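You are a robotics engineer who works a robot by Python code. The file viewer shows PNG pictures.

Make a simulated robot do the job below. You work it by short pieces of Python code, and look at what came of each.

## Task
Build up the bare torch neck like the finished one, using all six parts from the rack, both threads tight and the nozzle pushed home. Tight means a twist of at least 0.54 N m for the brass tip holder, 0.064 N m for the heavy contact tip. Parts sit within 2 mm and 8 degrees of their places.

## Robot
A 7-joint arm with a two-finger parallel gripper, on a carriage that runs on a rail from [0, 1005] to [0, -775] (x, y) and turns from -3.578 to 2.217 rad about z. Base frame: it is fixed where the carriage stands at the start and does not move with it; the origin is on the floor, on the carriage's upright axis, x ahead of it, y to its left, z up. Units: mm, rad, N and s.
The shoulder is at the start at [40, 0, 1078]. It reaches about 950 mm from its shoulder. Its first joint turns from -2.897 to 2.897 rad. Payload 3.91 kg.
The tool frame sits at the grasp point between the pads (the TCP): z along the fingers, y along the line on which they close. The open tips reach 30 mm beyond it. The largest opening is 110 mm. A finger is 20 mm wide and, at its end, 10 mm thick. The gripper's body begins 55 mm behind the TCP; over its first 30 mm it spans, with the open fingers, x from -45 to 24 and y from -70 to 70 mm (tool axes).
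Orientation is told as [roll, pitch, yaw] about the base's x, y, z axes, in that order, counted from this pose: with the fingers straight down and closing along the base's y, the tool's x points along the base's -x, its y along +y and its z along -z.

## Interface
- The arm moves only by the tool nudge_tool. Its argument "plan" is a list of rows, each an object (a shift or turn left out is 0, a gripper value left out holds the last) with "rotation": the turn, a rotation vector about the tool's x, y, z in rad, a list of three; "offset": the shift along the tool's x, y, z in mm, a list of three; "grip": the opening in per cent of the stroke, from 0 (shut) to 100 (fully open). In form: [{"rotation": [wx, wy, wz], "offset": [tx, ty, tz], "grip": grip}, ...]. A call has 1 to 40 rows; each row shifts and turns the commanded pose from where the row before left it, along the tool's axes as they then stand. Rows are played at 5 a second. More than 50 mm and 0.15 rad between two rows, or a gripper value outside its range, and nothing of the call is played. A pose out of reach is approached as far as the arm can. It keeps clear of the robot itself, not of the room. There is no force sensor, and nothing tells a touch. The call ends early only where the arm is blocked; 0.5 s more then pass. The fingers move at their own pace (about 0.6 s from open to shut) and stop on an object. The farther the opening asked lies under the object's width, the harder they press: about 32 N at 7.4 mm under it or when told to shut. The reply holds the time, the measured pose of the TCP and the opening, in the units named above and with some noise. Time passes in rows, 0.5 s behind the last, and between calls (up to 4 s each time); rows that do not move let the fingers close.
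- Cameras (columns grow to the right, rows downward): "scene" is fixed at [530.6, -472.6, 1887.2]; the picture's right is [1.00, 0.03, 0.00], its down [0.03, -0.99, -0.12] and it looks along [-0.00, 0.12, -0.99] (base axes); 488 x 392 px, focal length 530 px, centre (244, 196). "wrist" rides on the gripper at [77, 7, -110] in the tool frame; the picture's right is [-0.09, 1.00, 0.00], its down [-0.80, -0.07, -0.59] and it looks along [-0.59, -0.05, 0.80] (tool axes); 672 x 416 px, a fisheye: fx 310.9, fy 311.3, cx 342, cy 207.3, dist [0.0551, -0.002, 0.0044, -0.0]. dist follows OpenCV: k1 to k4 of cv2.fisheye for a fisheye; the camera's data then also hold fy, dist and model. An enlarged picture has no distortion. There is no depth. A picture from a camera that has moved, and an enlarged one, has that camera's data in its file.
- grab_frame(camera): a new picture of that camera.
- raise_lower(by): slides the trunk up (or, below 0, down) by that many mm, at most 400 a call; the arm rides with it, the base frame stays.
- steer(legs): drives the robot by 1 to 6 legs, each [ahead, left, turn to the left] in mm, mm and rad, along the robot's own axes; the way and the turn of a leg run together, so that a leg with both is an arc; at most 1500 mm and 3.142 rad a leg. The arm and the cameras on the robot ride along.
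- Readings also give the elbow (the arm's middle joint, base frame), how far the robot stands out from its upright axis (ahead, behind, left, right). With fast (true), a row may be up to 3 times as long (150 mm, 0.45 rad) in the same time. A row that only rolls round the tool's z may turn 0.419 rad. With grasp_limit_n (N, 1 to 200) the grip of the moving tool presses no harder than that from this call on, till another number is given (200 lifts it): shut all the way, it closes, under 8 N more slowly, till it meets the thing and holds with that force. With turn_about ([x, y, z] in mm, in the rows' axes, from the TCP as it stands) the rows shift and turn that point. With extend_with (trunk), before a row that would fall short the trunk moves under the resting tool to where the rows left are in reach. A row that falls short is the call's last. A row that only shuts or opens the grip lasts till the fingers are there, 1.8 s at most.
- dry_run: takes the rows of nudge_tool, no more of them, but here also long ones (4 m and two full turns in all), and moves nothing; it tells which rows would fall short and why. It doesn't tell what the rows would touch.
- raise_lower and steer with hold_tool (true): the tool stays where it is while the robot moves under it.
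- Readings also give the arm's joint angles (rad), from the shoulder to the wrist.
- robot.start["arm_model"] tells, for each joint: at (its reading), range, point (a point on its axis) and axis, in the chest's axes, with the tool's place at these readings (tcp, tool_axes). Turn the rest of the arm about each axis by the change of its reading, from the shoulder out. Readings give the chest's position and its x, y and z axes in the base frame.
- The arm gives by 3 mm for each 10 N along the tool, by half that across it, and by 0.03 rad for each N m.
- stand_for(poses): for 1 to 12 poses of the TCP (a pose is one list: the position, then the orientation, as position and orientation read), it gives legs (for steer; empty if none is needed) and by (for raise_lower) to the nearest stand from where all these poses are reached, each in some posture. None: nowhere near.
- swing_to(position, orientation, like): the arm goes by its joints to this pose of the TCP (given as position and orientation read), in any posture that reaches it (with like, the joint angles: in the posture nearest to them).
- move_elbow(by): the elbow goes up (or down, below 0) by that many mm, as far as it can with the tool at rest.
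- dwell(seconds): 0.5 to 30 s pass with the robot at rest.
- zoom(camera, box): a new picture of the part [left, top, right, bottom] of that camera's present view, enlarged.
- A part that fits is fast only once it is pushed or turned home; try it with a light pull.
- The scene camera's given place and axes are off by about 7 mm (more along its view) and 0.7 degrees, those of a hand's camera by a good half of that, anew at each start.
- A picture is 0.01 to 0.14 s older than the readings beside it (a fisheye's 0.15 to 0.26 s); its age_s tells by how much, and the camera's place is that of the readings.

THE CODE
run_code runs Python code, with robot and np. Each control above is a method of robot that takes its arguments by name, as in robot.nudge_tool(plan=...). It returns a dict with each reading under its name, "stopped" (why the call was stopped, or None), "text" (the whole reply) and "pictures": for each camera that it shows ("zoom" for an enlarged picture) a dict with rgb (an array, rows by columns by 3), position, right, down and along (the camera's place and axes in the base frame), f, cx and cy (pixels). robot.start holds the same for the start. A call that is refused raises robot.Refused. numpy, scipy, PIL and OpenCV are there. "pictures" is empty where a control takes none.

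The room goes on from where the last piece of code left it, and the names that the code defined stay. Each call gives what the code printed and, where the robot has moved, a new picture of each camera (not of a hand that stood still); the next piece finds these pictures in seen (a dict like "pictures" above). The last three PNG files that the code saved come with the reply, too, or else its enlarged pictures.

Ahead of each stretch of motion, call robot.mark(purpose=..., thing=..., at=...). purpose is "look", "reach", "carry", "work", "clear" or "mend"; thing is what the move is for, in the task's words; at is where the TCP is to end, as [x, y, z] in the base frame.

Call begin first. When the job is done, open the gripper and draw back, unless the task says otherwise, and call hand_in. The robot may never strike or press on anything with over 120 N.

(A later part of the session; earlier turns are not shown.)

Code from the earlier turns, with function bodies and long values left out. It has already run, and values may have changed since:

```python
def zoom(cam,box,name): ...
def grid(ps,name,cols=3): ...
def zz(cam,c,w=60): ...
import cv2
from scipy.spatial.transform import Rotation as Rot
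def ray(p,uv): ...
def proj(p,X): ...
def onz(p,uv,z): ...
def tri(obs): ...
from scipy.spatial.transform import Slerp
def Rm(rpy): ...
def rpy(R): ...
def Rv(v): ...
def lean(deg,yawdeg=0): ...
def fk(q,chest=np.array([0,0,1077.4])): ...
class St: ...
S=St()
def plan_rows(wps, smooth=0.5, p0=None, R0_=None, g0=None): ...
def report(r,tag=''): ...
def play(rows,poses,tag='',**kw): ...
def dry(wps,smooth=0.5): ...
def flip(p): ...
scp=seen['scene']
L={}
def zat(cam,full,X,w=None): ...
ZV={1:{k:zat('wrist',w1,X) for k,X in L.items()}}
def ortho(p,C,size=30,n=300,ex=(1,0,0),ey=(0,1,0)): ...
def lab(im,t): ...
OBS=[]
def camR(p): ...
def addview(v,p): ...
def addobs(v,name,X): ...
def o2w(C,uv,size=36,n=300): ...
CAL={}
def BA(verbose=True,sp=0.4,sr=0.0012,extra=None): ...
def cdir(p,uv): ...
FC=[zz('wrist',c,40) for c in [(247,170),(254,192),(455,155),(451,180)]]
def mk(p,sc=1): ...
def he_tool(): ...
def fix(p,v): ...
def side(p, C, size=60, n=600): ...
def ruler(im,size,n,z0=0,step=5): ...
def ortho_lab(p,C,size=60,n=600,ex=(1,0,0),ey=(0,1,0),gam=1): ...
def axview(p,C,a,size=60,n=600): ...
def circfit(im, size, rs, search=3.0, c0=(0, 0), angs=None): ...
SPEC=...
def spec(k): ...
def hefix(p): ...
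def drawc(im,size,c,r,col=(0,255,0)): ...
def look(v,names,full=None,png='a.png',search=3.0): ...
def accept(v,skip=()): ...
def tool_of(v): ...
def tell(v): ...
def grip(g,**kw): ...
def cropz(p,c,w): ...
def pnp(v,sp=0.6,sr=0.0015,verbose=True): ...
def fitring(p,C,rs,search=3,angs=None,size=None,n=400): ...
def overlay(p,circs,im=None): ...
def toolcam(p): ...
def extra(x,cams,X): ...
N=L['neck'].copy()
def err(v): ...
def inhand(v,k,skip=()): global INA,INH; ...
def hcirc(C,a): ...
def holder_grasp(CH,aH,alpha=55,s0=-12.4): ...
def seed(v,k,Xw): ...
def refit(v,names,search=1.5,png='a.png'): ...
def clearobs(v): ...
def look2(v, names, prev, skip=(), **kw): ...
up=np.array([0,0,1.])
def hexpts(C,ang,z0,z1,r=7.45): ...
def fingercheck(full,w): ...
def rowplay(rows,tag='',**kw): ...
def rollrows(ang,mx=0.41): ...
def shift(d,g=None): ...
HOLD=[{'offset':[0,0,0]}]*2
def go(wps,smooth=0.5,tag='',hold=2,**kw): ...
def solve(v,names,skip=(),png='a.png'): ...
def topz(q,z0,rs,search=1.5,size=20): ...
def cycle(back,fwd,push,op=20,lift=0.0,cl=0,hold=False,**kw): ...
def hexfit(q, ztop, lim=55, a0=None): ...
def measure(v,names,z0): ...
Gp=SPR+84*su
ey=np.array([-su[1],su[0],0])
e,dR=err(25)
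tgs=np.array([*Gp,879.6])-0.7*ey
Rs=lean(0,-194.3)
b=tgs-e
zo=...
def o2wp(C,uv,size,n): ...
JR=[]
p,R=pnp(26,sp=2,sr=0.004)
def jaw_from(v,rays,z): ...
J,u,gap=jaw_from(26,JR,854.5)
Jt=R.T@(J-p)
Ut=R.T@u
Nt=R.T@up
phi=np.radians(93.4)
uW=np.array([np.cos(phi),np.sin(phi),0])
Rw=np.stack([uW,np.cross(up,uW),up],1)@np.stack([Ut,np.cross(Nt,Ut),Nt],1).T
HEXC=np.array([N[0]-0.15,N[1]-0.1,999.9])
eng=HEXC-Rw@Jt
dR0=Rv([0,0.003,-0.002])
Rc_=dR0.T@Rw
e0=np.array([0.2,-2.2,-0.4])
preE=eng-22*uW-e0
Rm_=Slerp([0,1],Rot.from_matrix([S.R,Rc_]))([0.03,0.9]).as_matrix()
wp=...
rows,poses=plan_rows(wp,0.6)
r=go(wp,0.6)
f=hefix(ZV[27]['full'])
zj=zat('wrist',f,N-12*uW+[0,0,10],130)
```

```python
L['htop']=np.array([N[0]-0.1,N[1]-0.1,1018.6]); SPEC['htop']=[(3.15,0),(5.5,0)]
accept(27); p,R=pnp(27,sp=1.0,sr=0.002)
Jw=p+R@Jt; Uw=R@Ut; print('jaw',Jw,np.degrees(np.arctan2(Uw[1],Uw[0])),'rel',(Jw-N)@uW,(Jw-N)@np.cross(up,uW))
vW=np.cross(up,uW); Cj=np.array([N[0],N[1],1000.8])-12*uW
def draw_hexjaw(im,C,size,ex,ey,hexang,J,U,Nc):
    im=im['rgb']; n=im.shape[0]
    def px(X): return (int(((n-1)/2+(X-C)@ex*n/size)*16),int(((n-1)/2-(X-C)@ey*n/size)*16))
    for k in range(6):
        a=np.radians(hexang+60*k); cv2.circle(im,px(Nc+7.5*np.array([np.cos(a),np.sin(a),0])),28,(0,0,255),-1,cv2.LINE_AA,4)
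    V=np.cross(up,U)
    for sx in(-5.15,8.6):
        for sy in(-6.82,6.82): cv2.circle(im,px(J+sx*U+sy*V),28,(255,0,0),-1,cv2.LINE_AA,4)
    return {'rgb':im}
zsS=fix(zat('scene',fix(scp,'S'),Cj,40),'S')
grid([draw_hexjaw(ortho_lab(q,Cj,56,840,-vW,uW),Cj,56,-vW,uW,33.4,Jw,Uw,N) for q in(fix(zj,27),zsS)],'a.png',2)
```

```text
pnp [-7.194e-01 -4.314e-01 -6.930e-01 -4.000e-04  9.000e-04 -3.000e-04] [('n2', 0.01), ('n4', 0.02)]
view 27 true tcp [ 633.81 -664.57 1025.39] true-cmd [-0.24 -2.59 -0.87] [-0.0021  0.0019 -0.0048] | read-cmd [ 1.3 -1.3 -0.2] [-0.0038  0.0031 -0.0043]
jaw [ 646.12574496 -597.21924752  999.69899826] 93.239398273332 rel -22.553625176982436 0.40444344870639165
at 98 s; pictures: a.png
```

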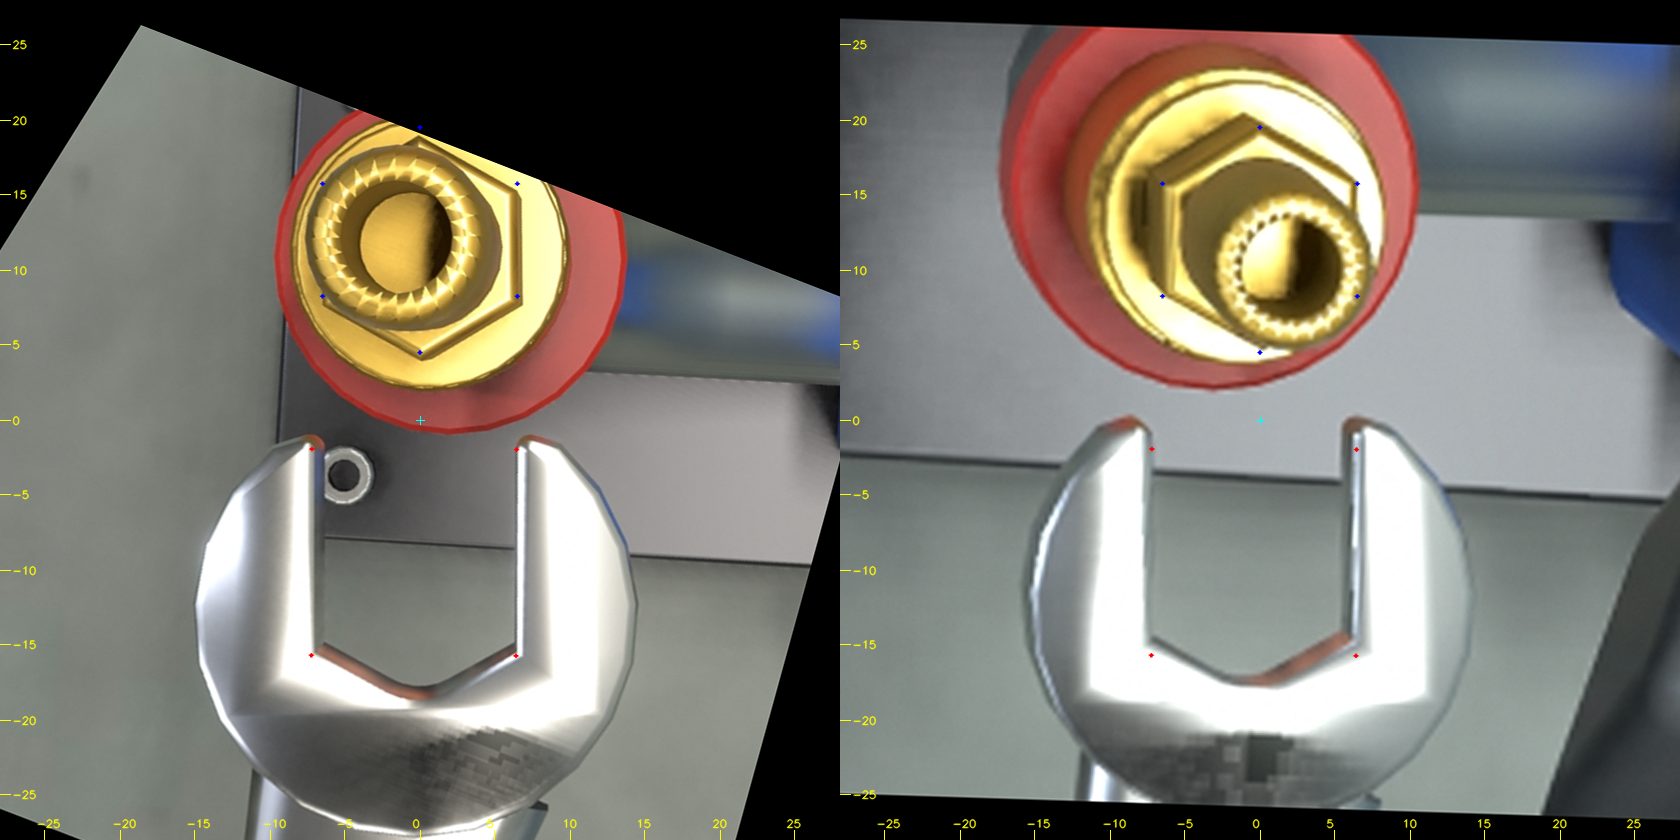

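```python
robot.mark(purpose='work',thing='brass tip holder (spanner)',at=[float(x) for x in eng])
b=S.p-0.35*vW+[0,0,0.3]
r=go([dict(p=b+4*uW,v=15),dict(p=b+21.7*uW,v=16)],0.3)
def topview(v,names,ang):
    look(v,names,search=4); accept(v); p,R=pnp(v,sp=1.0,sr=0.002)
    zj=zat('wrist',fix(ZV[v]['full'],v),N+[0,0,10],110); ZV[v]['zj']=zj
    U=np.array([np.cos(np.radians(ang)),np.sin(np.radians(ang)),0]); V=np.cross(up,U); Cj=np.array([N[0],N[1],1000.8])
    Jw=p+R@Jt; Uw=R@Ut; print('jaw',np.round(Jw-N,2),np.degrees(np.arctan2(Uw[1],Uw[0])))
    zsS=fix(zat('scene',fix(scp,'S'),Cj,30),'S'); ZV[v]['zs']=zsS
    grid([draw_hexjaw(ortho_lab(q,Cj,42,840,-V,U),Cj,42,-V,U,ang,Jw,Uw,N) for q in(fix(zj,v),zsS)],'b.png',2)
    return p,R
p,R=topview(28,['n1','n2','n3','n4'],93.4)
```

```text
t 100.8 pos [632.9, -650.9, 1026.8] rpy [0.008, -0.029, -1.803] w 13.2 | err [ -0.2 -10.6   0.2] [-0.0265  0.0022 -0.0152] | q [-0.021, 0.785, -0.592, 1.265, 0.408, 1.197, 1.232] stopped None
pnp [-8.621e-01 -4.296e-01 -5.332e-01 -4.000e-04  1.400e-03  2.200e-03] [('n2', 0.04), ('n4', 0.04)]
view 28 true tcp [ 631.39 -652.69 1025.29] true-cmd [ -1.72 -12.4   -1.27] [-0.0241  0.0008 -0.0156] | read-cmd [ -0.2 -10.6   0.2] [-0.0265  0.0022 -0.0152]
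jaw [ -0.74 -11.38   8.16] 92.62011946542461
at 101 s; pictures: scene, wrist, a.png, b.png
```

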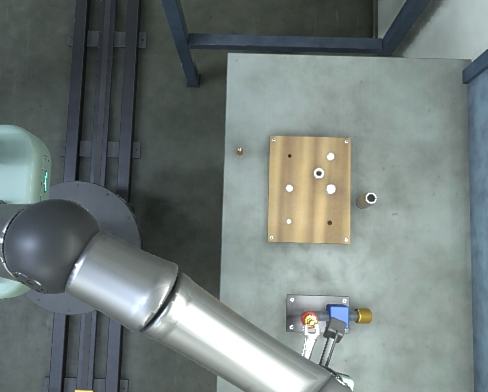

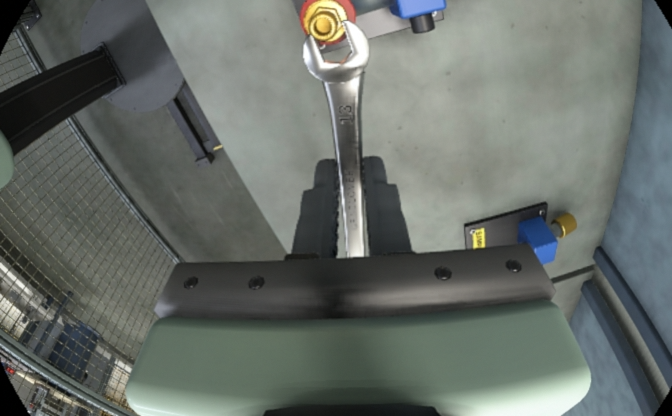

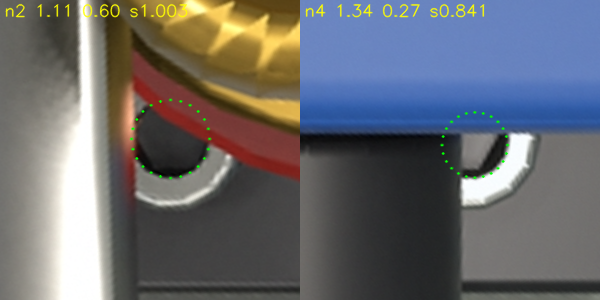

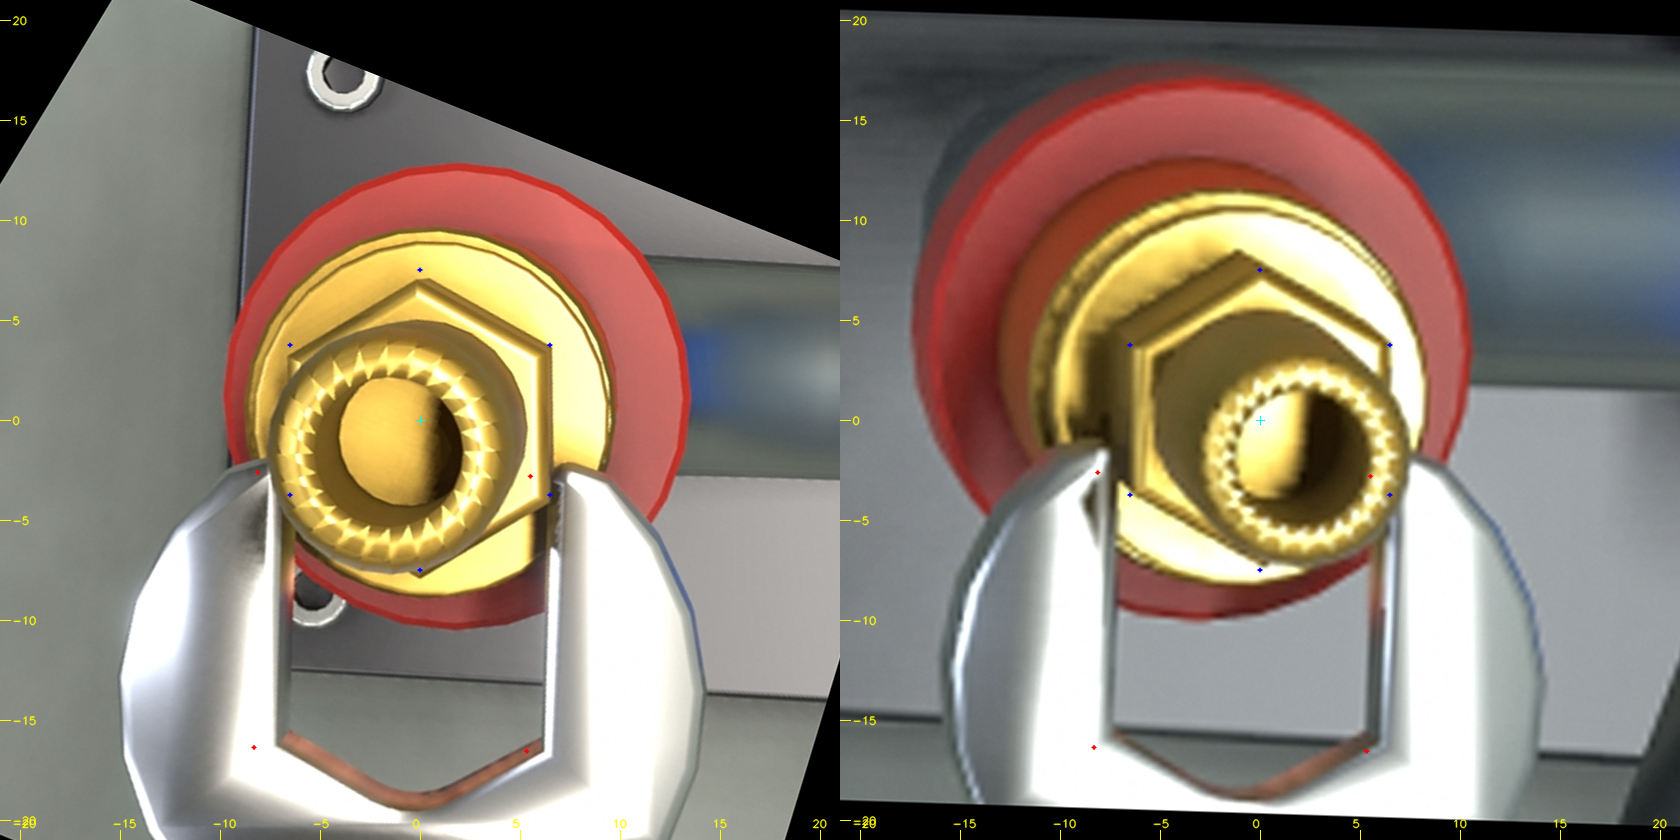

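```python
robot.mark(purpose='mend',thing='spanner',at=[633.5,-655.5,1026.0])
r=go([dict(p=S.p-13.5*uW,v=25)],0.3)
p,R=topview(29,['n1','n2','n3','n4'],93.4)
```

```text
t 102.3 pos [634.9, -656.1, 1025.9] rpy [0.004, -0.009, -1.793] w 13.2 | err [ 1.  -2.3 -0.7] [-0.0061  0.0016 -0.0053] | q [0.007, 0.798, -0.576, 1.237, 0.422, 1.22, 1.208] stopped None
pnp [-9.7840e-01  7.4220e-01 -1.1184e+00  1.0000e-03  1.4000e-03  6.0000e-04] [('n2', 0.02), ('n4', 0.03)]
view 29 true tcp [ 634.26 -655.82 1025.26] true-cmd [ 0.35 -2.04 -1.31] [-0.0023  0.0014 -0.0041] | read-cmd [ 1.  -2.3 -0.7] [-0.0061  0.0016 -0.0053]
jaw [  1.35 -13.78   9.58] 93.27939936814505
at 102 s; pictures: scene, wrist, a.png, b.png
```

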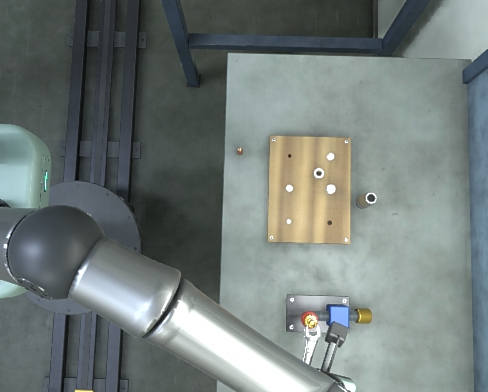

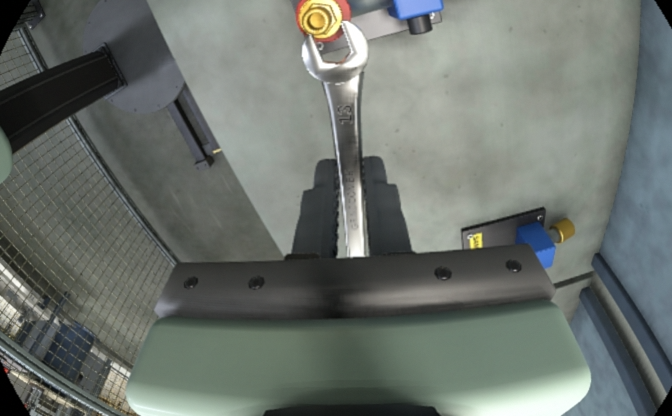

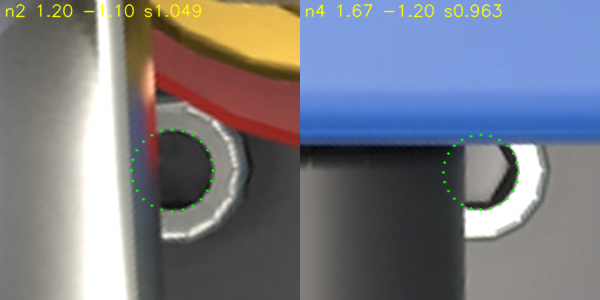

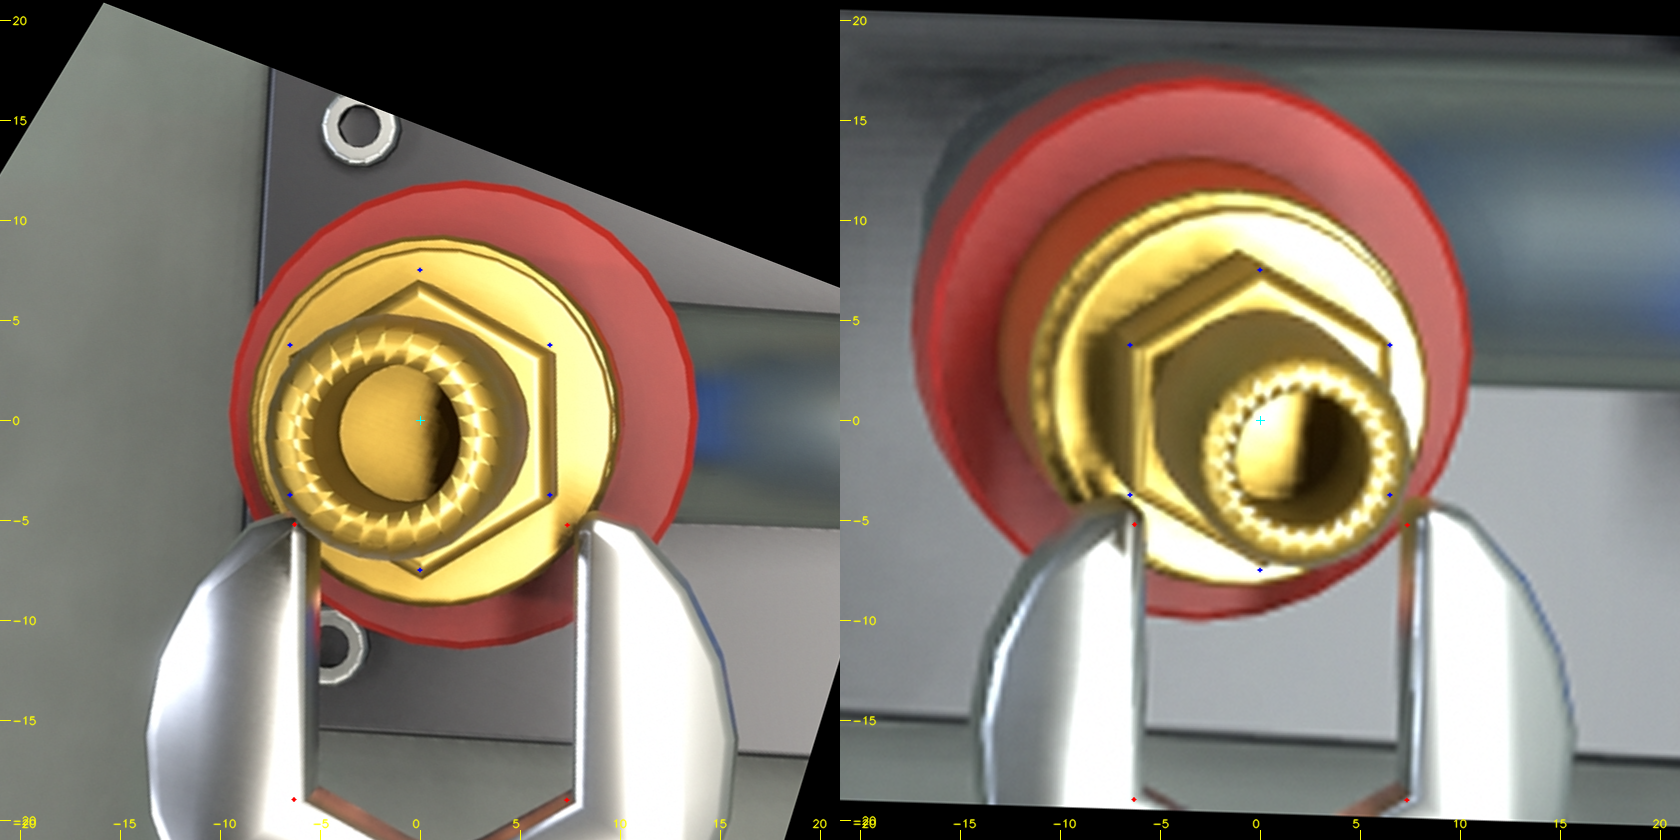

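```python
r=go([dict(p=S.p+1.0*vW+0.8*uW,v=6)],0.2)
p,R=topview(30,['n1','n2','n3','n4'],93.4)
```

```text
t 103.4 pos [634.4, -654.7, 1026.6] rpy [0.004, -0.009, -1.793] w 13.2 | err [ 1.5 -1.7  0. ] [-0.0061  0.0016 -0.0053] | q [0.003, 0.794, -0.578, 1.244, 0.421, 1.216, 1.208] stopped None
pnp [-4.011e-01  4.515e-01 -1.890e-01  5.000e-04  4.000e-04 -4.000e-04] [('n2', 0.01), ('n4', 0.01)]
view 30 true tcp [ 632.75 -655.32 1024.74] true-cmd [-0.11 -2.29 -1.82] [-0.0032  0.0008 -0.0035] | read-cmd [ 1.5 -1.7  0. ] [-0.0061  0.0016 -0.0053]
jaw [ -0.18 -13.3    9.01] 93.31292604078946
at 103 s; pictures: scene, wrist, a.png, b.png
```

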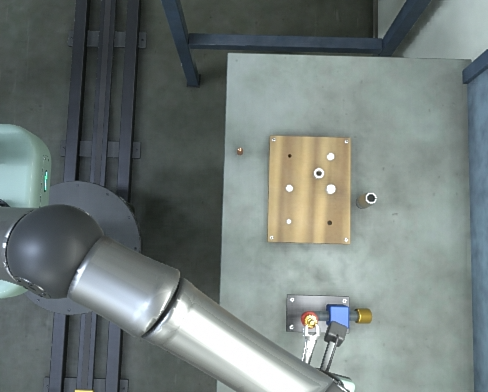

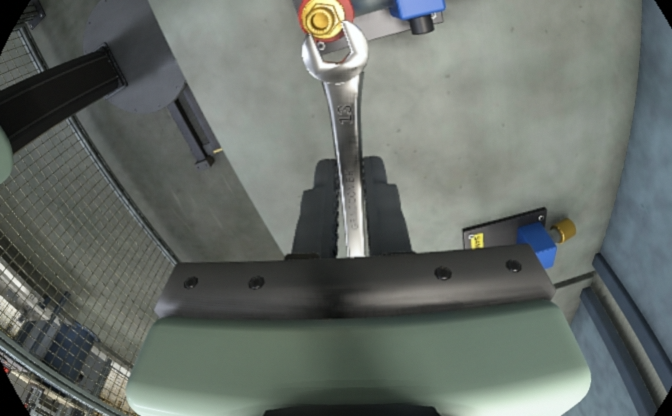

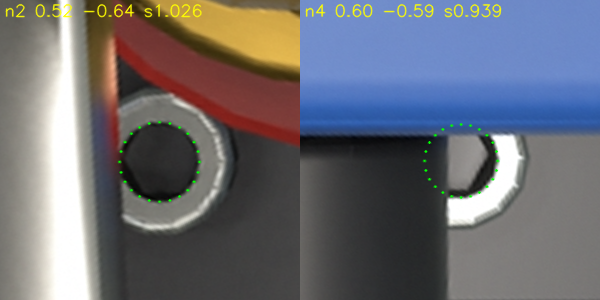

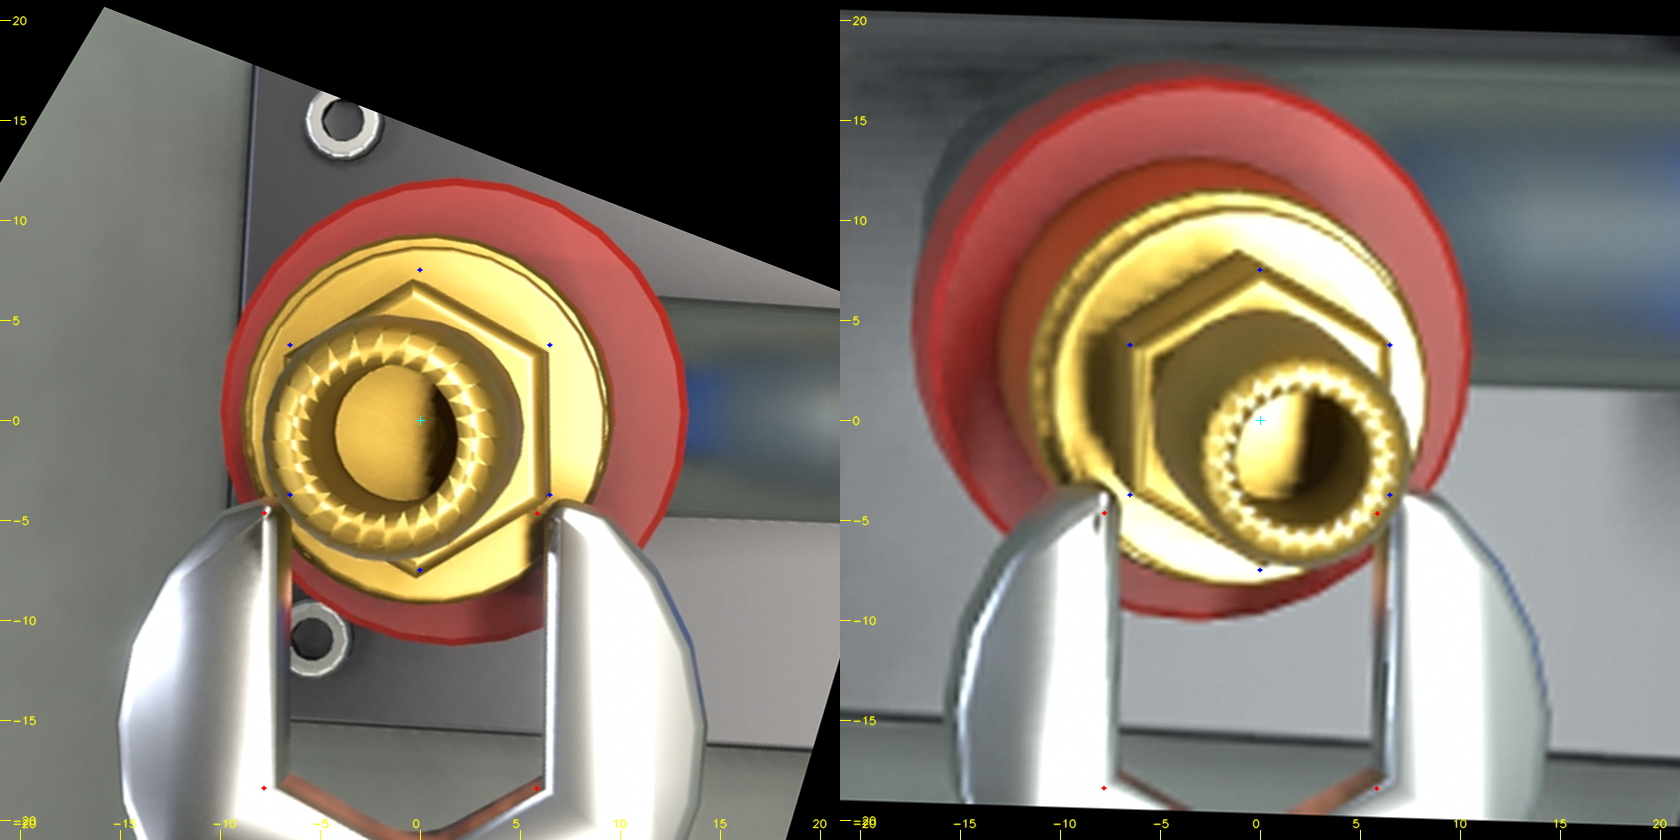

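```python
robot.mark(purpose='work',thing='brass tip holder (spanner)',at=[float(x) for x in eng])
r=go([dict(p=S.p-0.33*vW+0.3*uW+[0,0,0.6],v=4),dict(p=S.p-0.33*vW+4.5*uW+[0,0,0.6],v=7)],0.2)
p,R=topview(31,['n1','n2','n3','n4'],93.4)
```

```text
t 105.1 pos [632.7, -652.8, 1026.4] rpy [0.003, -0.01, -1.797] w 13.2 | err [-0.2 -4.3 -0.8] [-0.0069  0.0028 -0.0093] | q [-0.003, 0.789, -0.581, 1.251, 0.419, 1.211, 1.216] stopped None
pnp [-8.570e-01  3.420e-02 -9.386e-01  2.000e-04  1.200e-03  3.000e-04] [('n2', 0.02), ('n4', 0.02)]
view 31 true tcp [ 632.86 -653.42 1025.93] true-cmd [-0.06 -4.9  -1.23] [-0.0059  0.0024 -0.0084] | read-cmd [-0.2 -4.3 -0.8] [-0.0069  0.0028 -0.0093]
jaw [  0.22 -11.53  10.01] 93.03513057300371
at 105 s; pictures: scene, wrist, a.png, b.png
```

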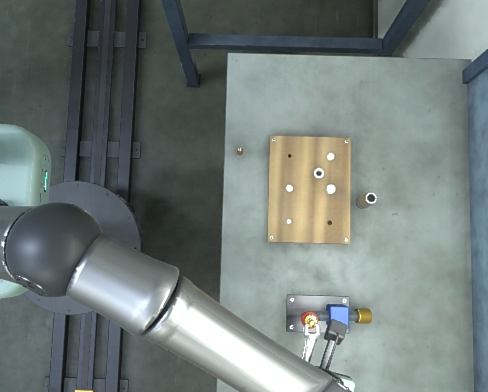

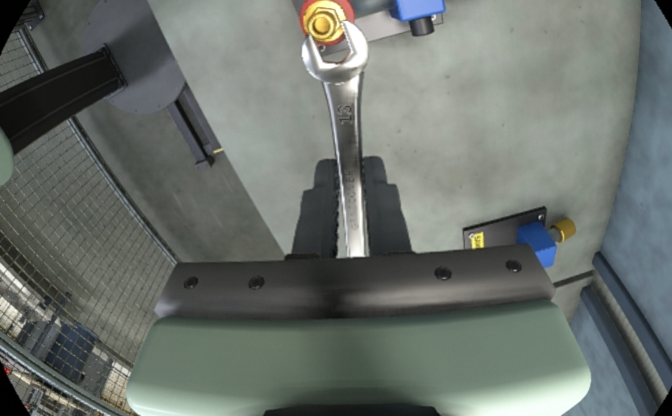

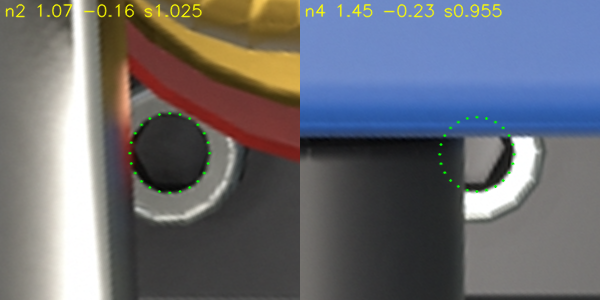

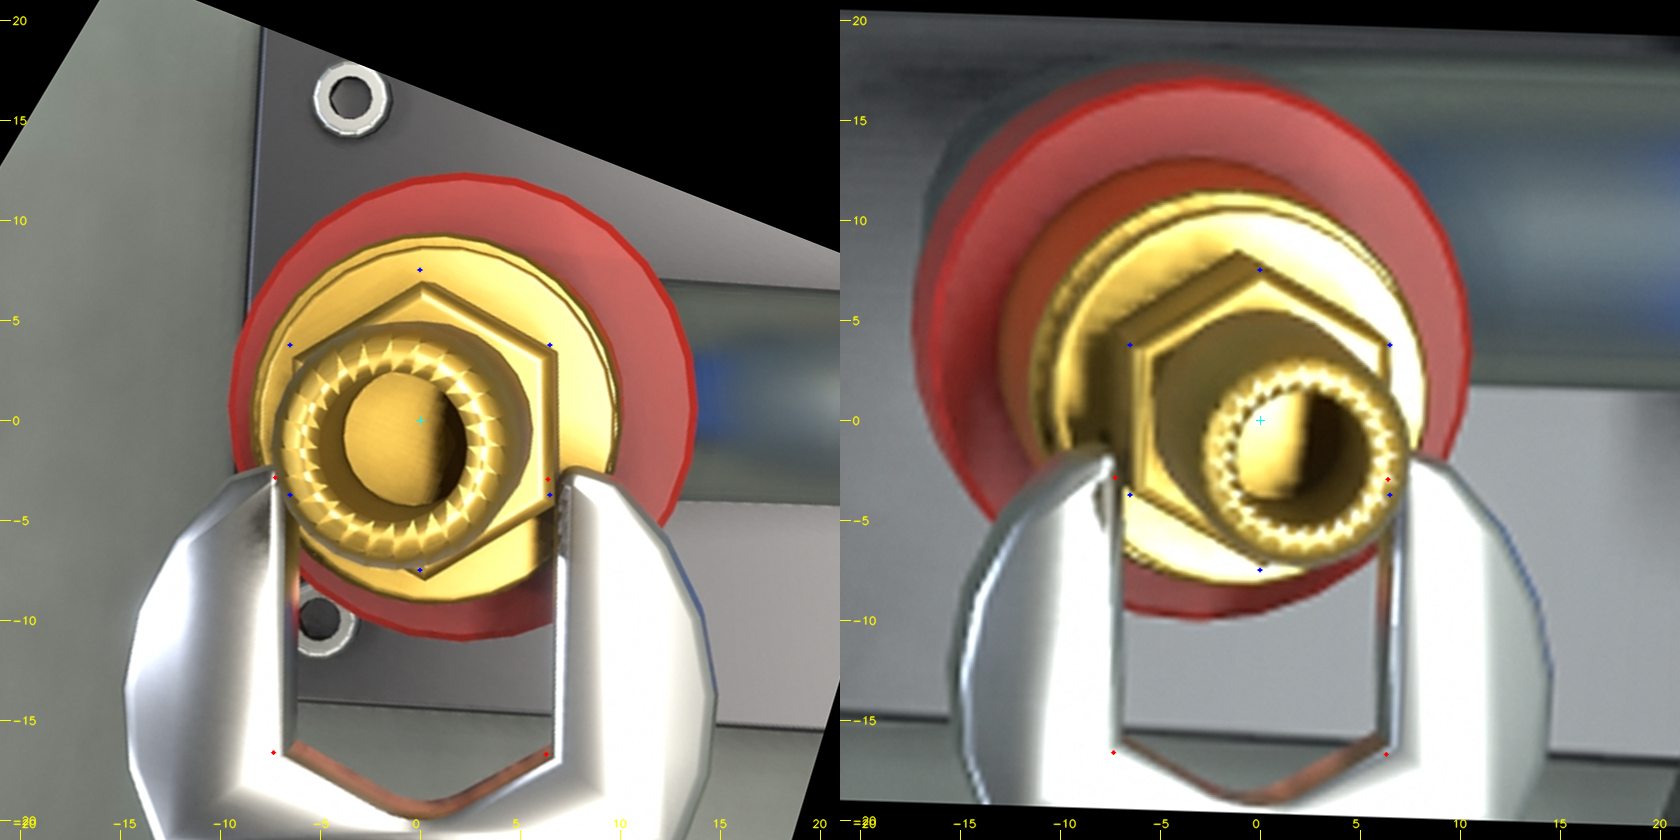

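```python
def about(ang_deg,p0=None,R0_=None,piv=None):
    p0=S.p if p0 is None else p0; R0_=S.R if R0_ is None else R0_
    piv=(np.array([N[0],N[1],0])-np.array([E0[0],E0[1],0])) if piv is None else piv
    Q=Rv([0,0,np.radians(ang_deg)]); return piv+Q@(p0-piv),Q@R0_
E0=np.array([0.0,-2.2,0])
robot.mark(purpose='mend',thing='spanner',at=[595.0,-639.0,1026.0])
pb=S.p-5.3*uW
wp=[dict(p=pb,v=20)]
for a_ in (-10,-20,-30):
    p_,R_=about(a_,pb); wp.append(dict(p=p_,R=R_,w=0.5))
r=go(wp,0.3)
phi2=63.4; uW2=np.array([np.cos(np.radians(phi2)),np.sin(np.radians(phi2)),0]); vW2=np.cross(up,uW2)
p,R=topview(32,['n1','n2','n3','n4'],phi2)
```

```text
t 107.4 pos [596.6, -637.9, 1027.5] rpy [0.007, -0.004, -2.314] w 13.2 | err [ 2.4 -1.   0.3] [-0.0029 -0.0012 -0.0026] | q [-0.12, 0.716, -0.702, 1.445, 0.476, 1.152, 1.662] stopped None
pnp [-1.219e-01  3.988e-01 -3.580e-01  4.000e-04  1.000e-04 -4.000e-04] [('n1', 0.02), ('n2', 0.02)]
view 32 true tcp [ 594.29 -638.54 1026.41] true-cmd [ 0.11 -1.6  -0.75] [-0.0029 -0.0027 -0.0029] | read-cmd [ 2.4 -1.   0.3] [-0.0029 -0.0012 -0.0026]
jaw [ -6.52 -11.66  10.88] 63.34997636483296
at 107 s; pictures: scene, wrist, a.png, b.png
```

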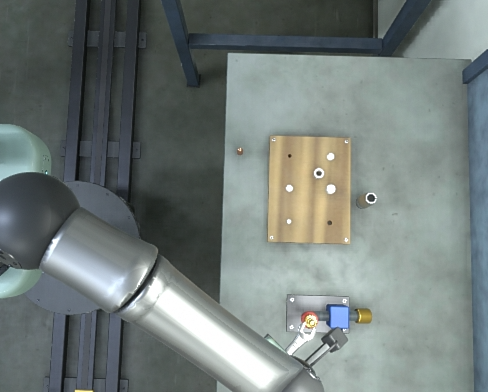

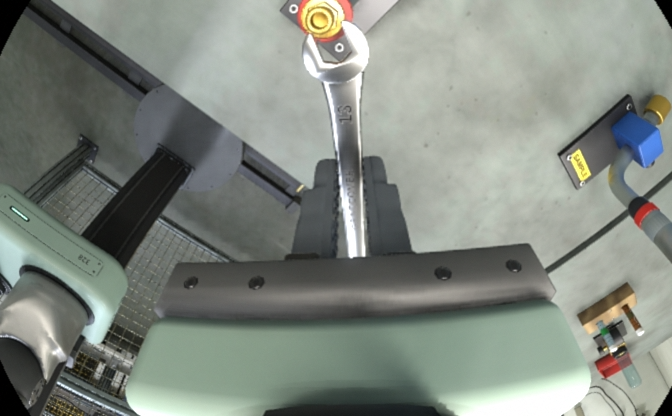

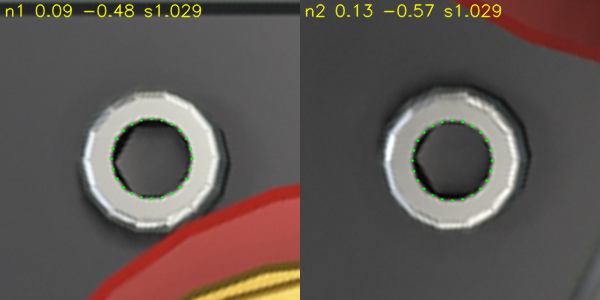

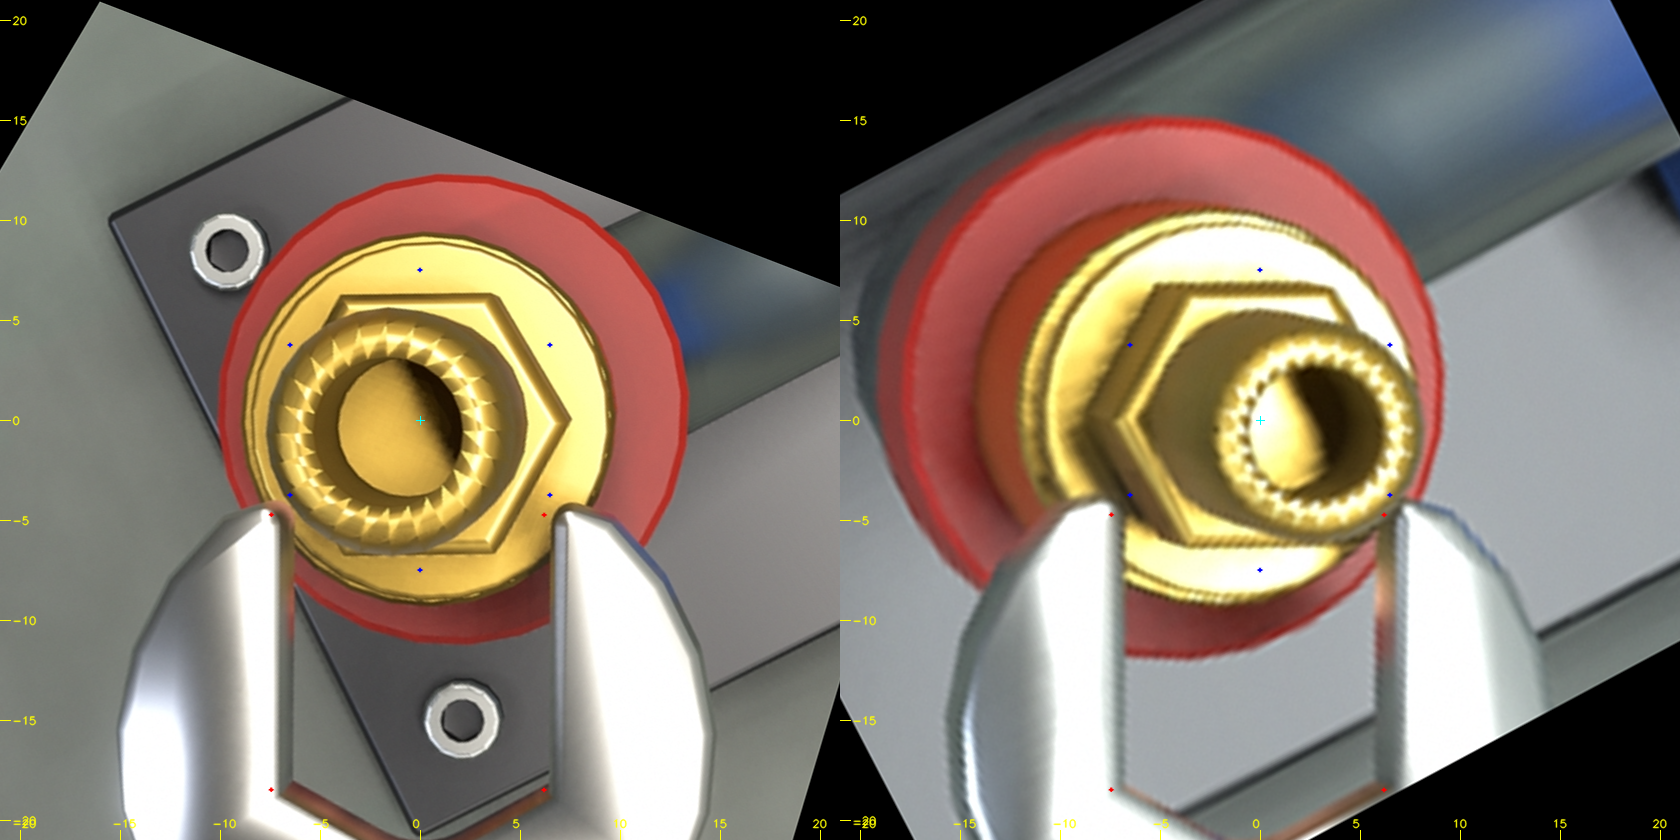

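```python
robot.mark(purpose='work',thing='brass tip holder (spanner)',at=[600.5,-626.5,1026.0])
b=S.p-0.2*vW2+[0,0,-0.5]
r=go([dict(p=b+0.5*uW2,v=4),dict(p=b+6*uW2,v=8)],0.2)
p,R=topview(33,['n1','n2','n3','n4'],phi2)
```

```text
t 109.1 pos [598.3, -632.7, 1026.9] rpy [0.007, -0.003, -2.314] w 13.2 | err [ 1.3 -1.   0.2] [-0.0021 -0.0018 -0.0027] | q [-0.129, 0.717, -0.702, 1.442, 0.478, 1.15, 1.672] stopped None
pnp [-5.502e-01  1.860e-01 -8.270e-02  2.000e-04  6.000e-04 -3.000e-04] [('n1', 0.01), ('n2', 0.01)]
view 33 true tcp [ 596.85 -633.48 1025.46] true-cmd [-0.19 -1.81 -1.21] [-0.0026 -0.0031 -0.002 ] | read-cmd [ 1.3 -1.   0.2] [-0.0021 -0.0018 -0.0027]
jaw [-4.   -6.55  9.96] 63.399811995353346
at 109 s; pictures: scene, wrist, a.png, b.png
```

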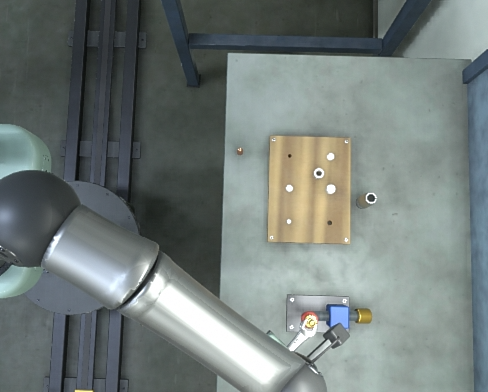

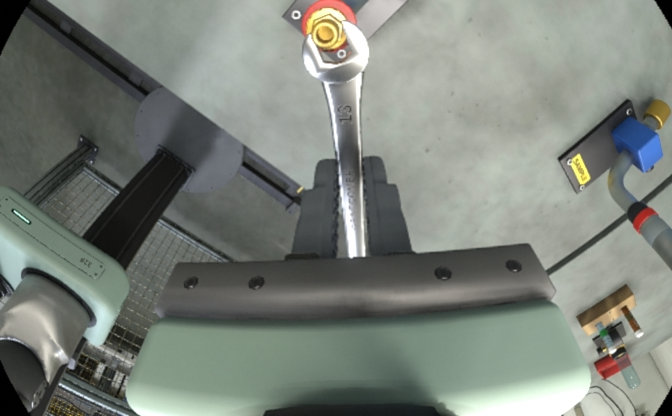

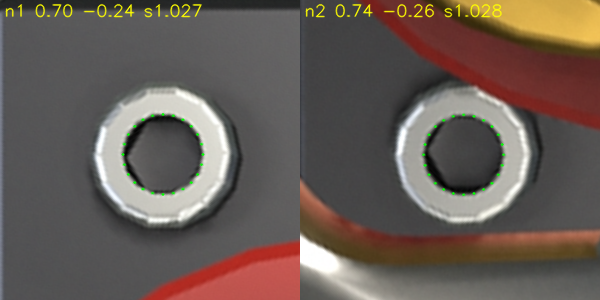

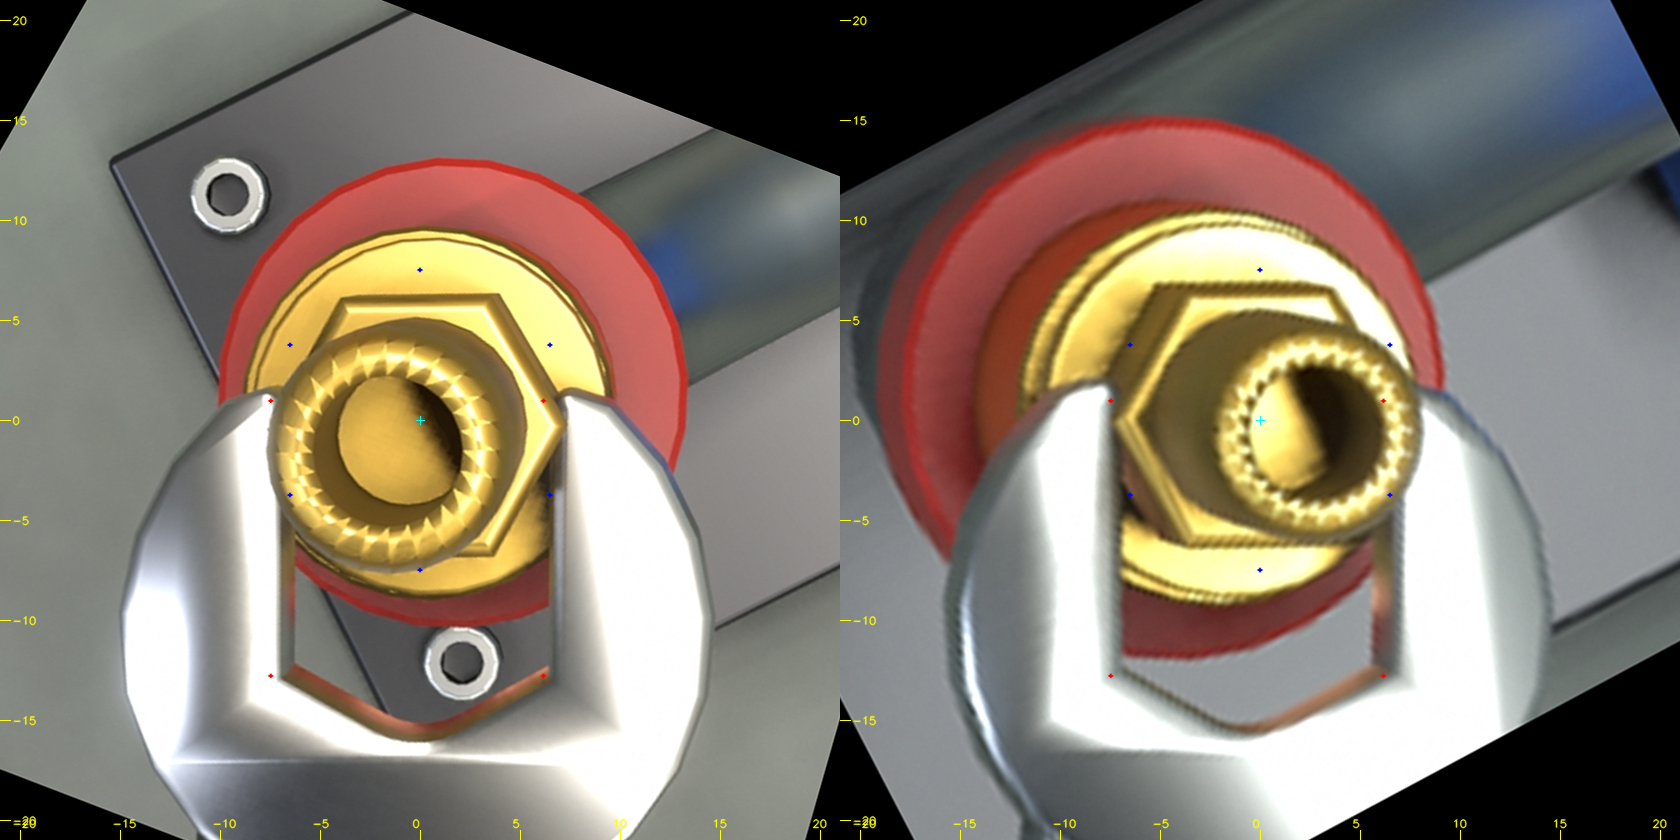

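```python
r=go([dict(p=S.p+6.6*uW2,v=14)],0.2)
p,R=topview(34,['n1','n2','n3','n4'],phi2)
```

```text
t 110.4 pos [600.7, -627.1, 1025.8] rpy [0.007, -0.004, -2.314] w 13.2 | err [ 0.7 -1.3 -0.9] [-0.0029 -0.0012 -0.0026] | q [-0.136, 0.721, -0.698, 1.438, 0.478, 1.152, 1.682] stopped None
pnp [ 1.6604e+00 -1.4673e+00  6.5123e+00  3.6000e-03 -9.0000e-04  4.2600e-02] [('n1', 1.47), ('n2', 1.48)]
view 34 true tcp [ 605.32 -630.66 1030.98] true-cmd [ 5.32 -4.89  4.31] [ 0.0034 -0.0035  0.0414] | read-cmd [ 0.7 -1.3 -0.9] [-0.0029 -0.0012 -0.0026]
jaw [ 2.17 -1.71 15.81] 65.8843332845309
at 110 s; pictures: scene, wrist, a.png, b.png
```

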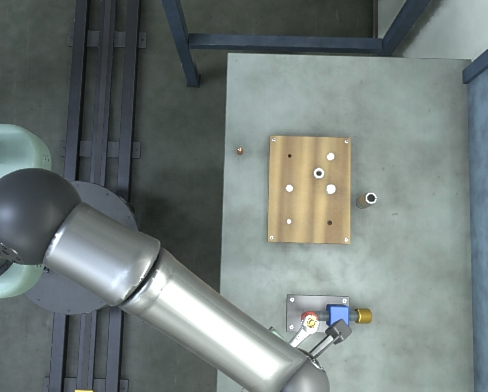

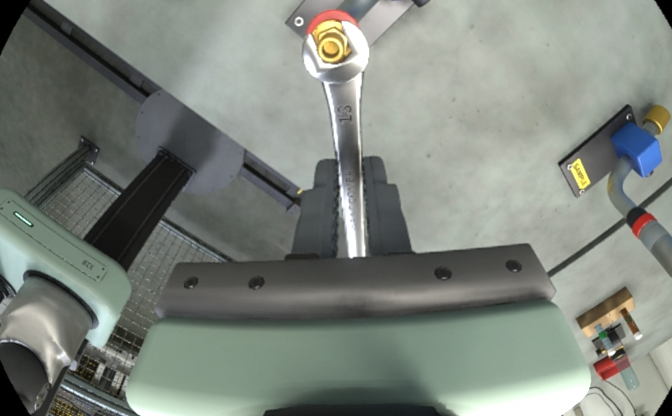

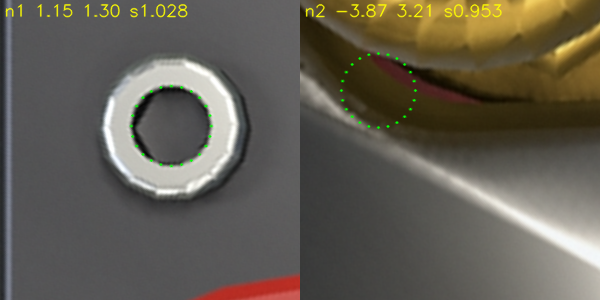

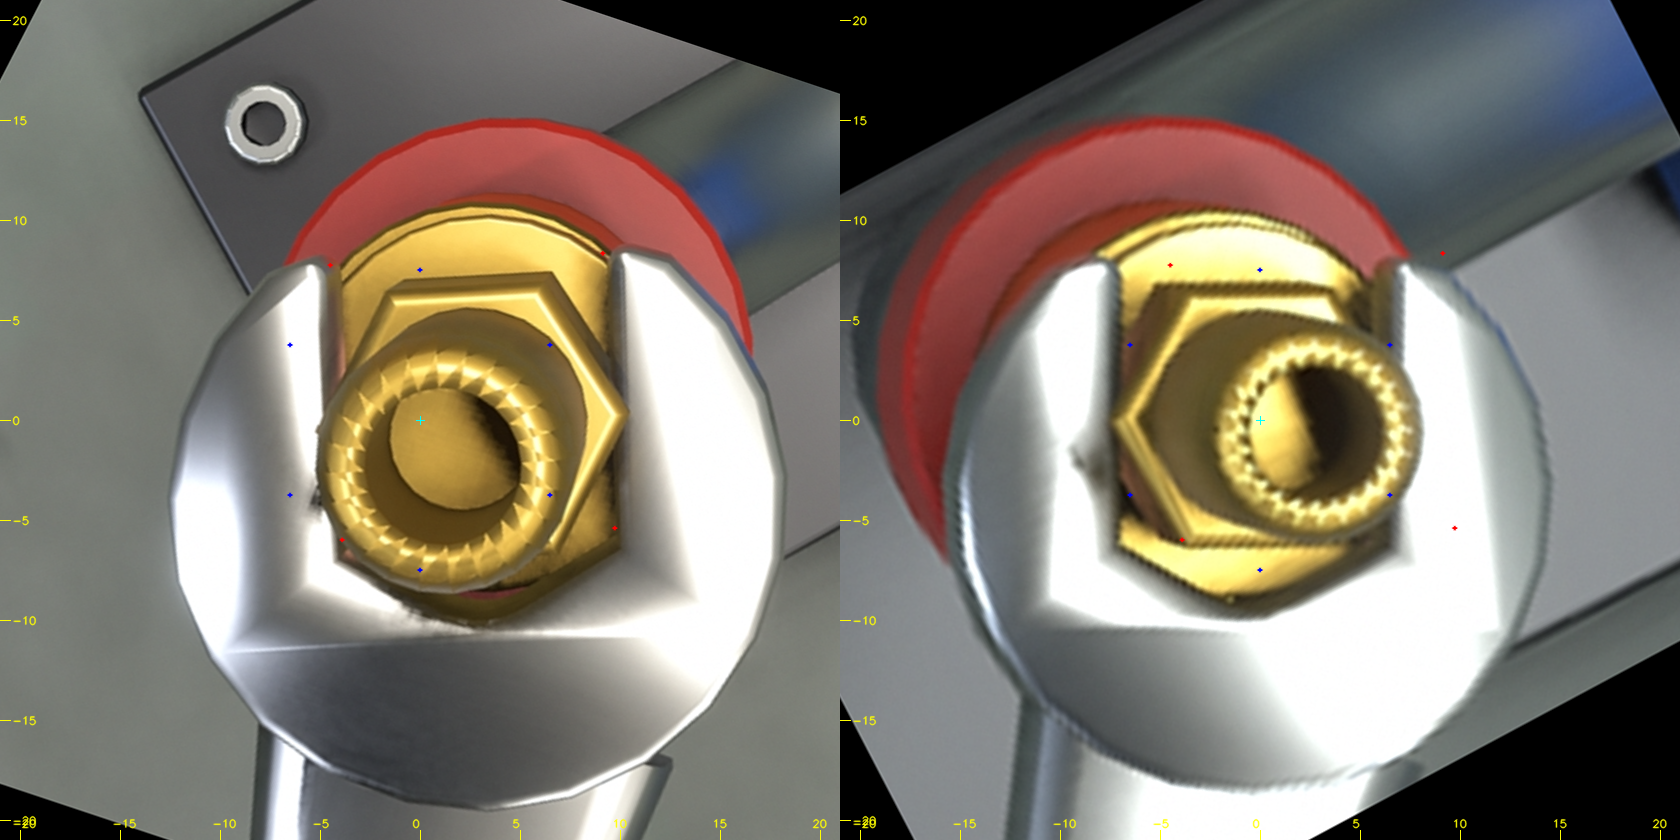

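```python
zsam=fix(FC[1],2)
for k,uv in (('n5',(333,62)),('n6',(573,45))):
    X0=onz(zsam,uv,859.97); Xw,scl,im=fitring(zsam,X0,SPEC['n'],1.5); L[k]=Xw; print(k,Xw,scl)
dn=L['n3']-L['n1']; L['n7']=L['n5']+dn; L['n8']=L['n6']+dn
clearobs(34)
ZV[34]={'full':ZV[34]['full']}
e,dR=err(33); c,Rt=he_tool(); R=dR@S.R; CAL['cams'][34]=(S.p+e+R@c,R@Rt)
refit(34,['n1','n4','n5','n6','n7','n8'],search=3)
```

```text
n5 [ 734.81520257 -921.35947692  859.97      ] 0.9872558772865955
n6 [ 734.90521614 -869.27934989  859.97      ] 0.9903060946557816
at 110 s; pictures: a.png
```

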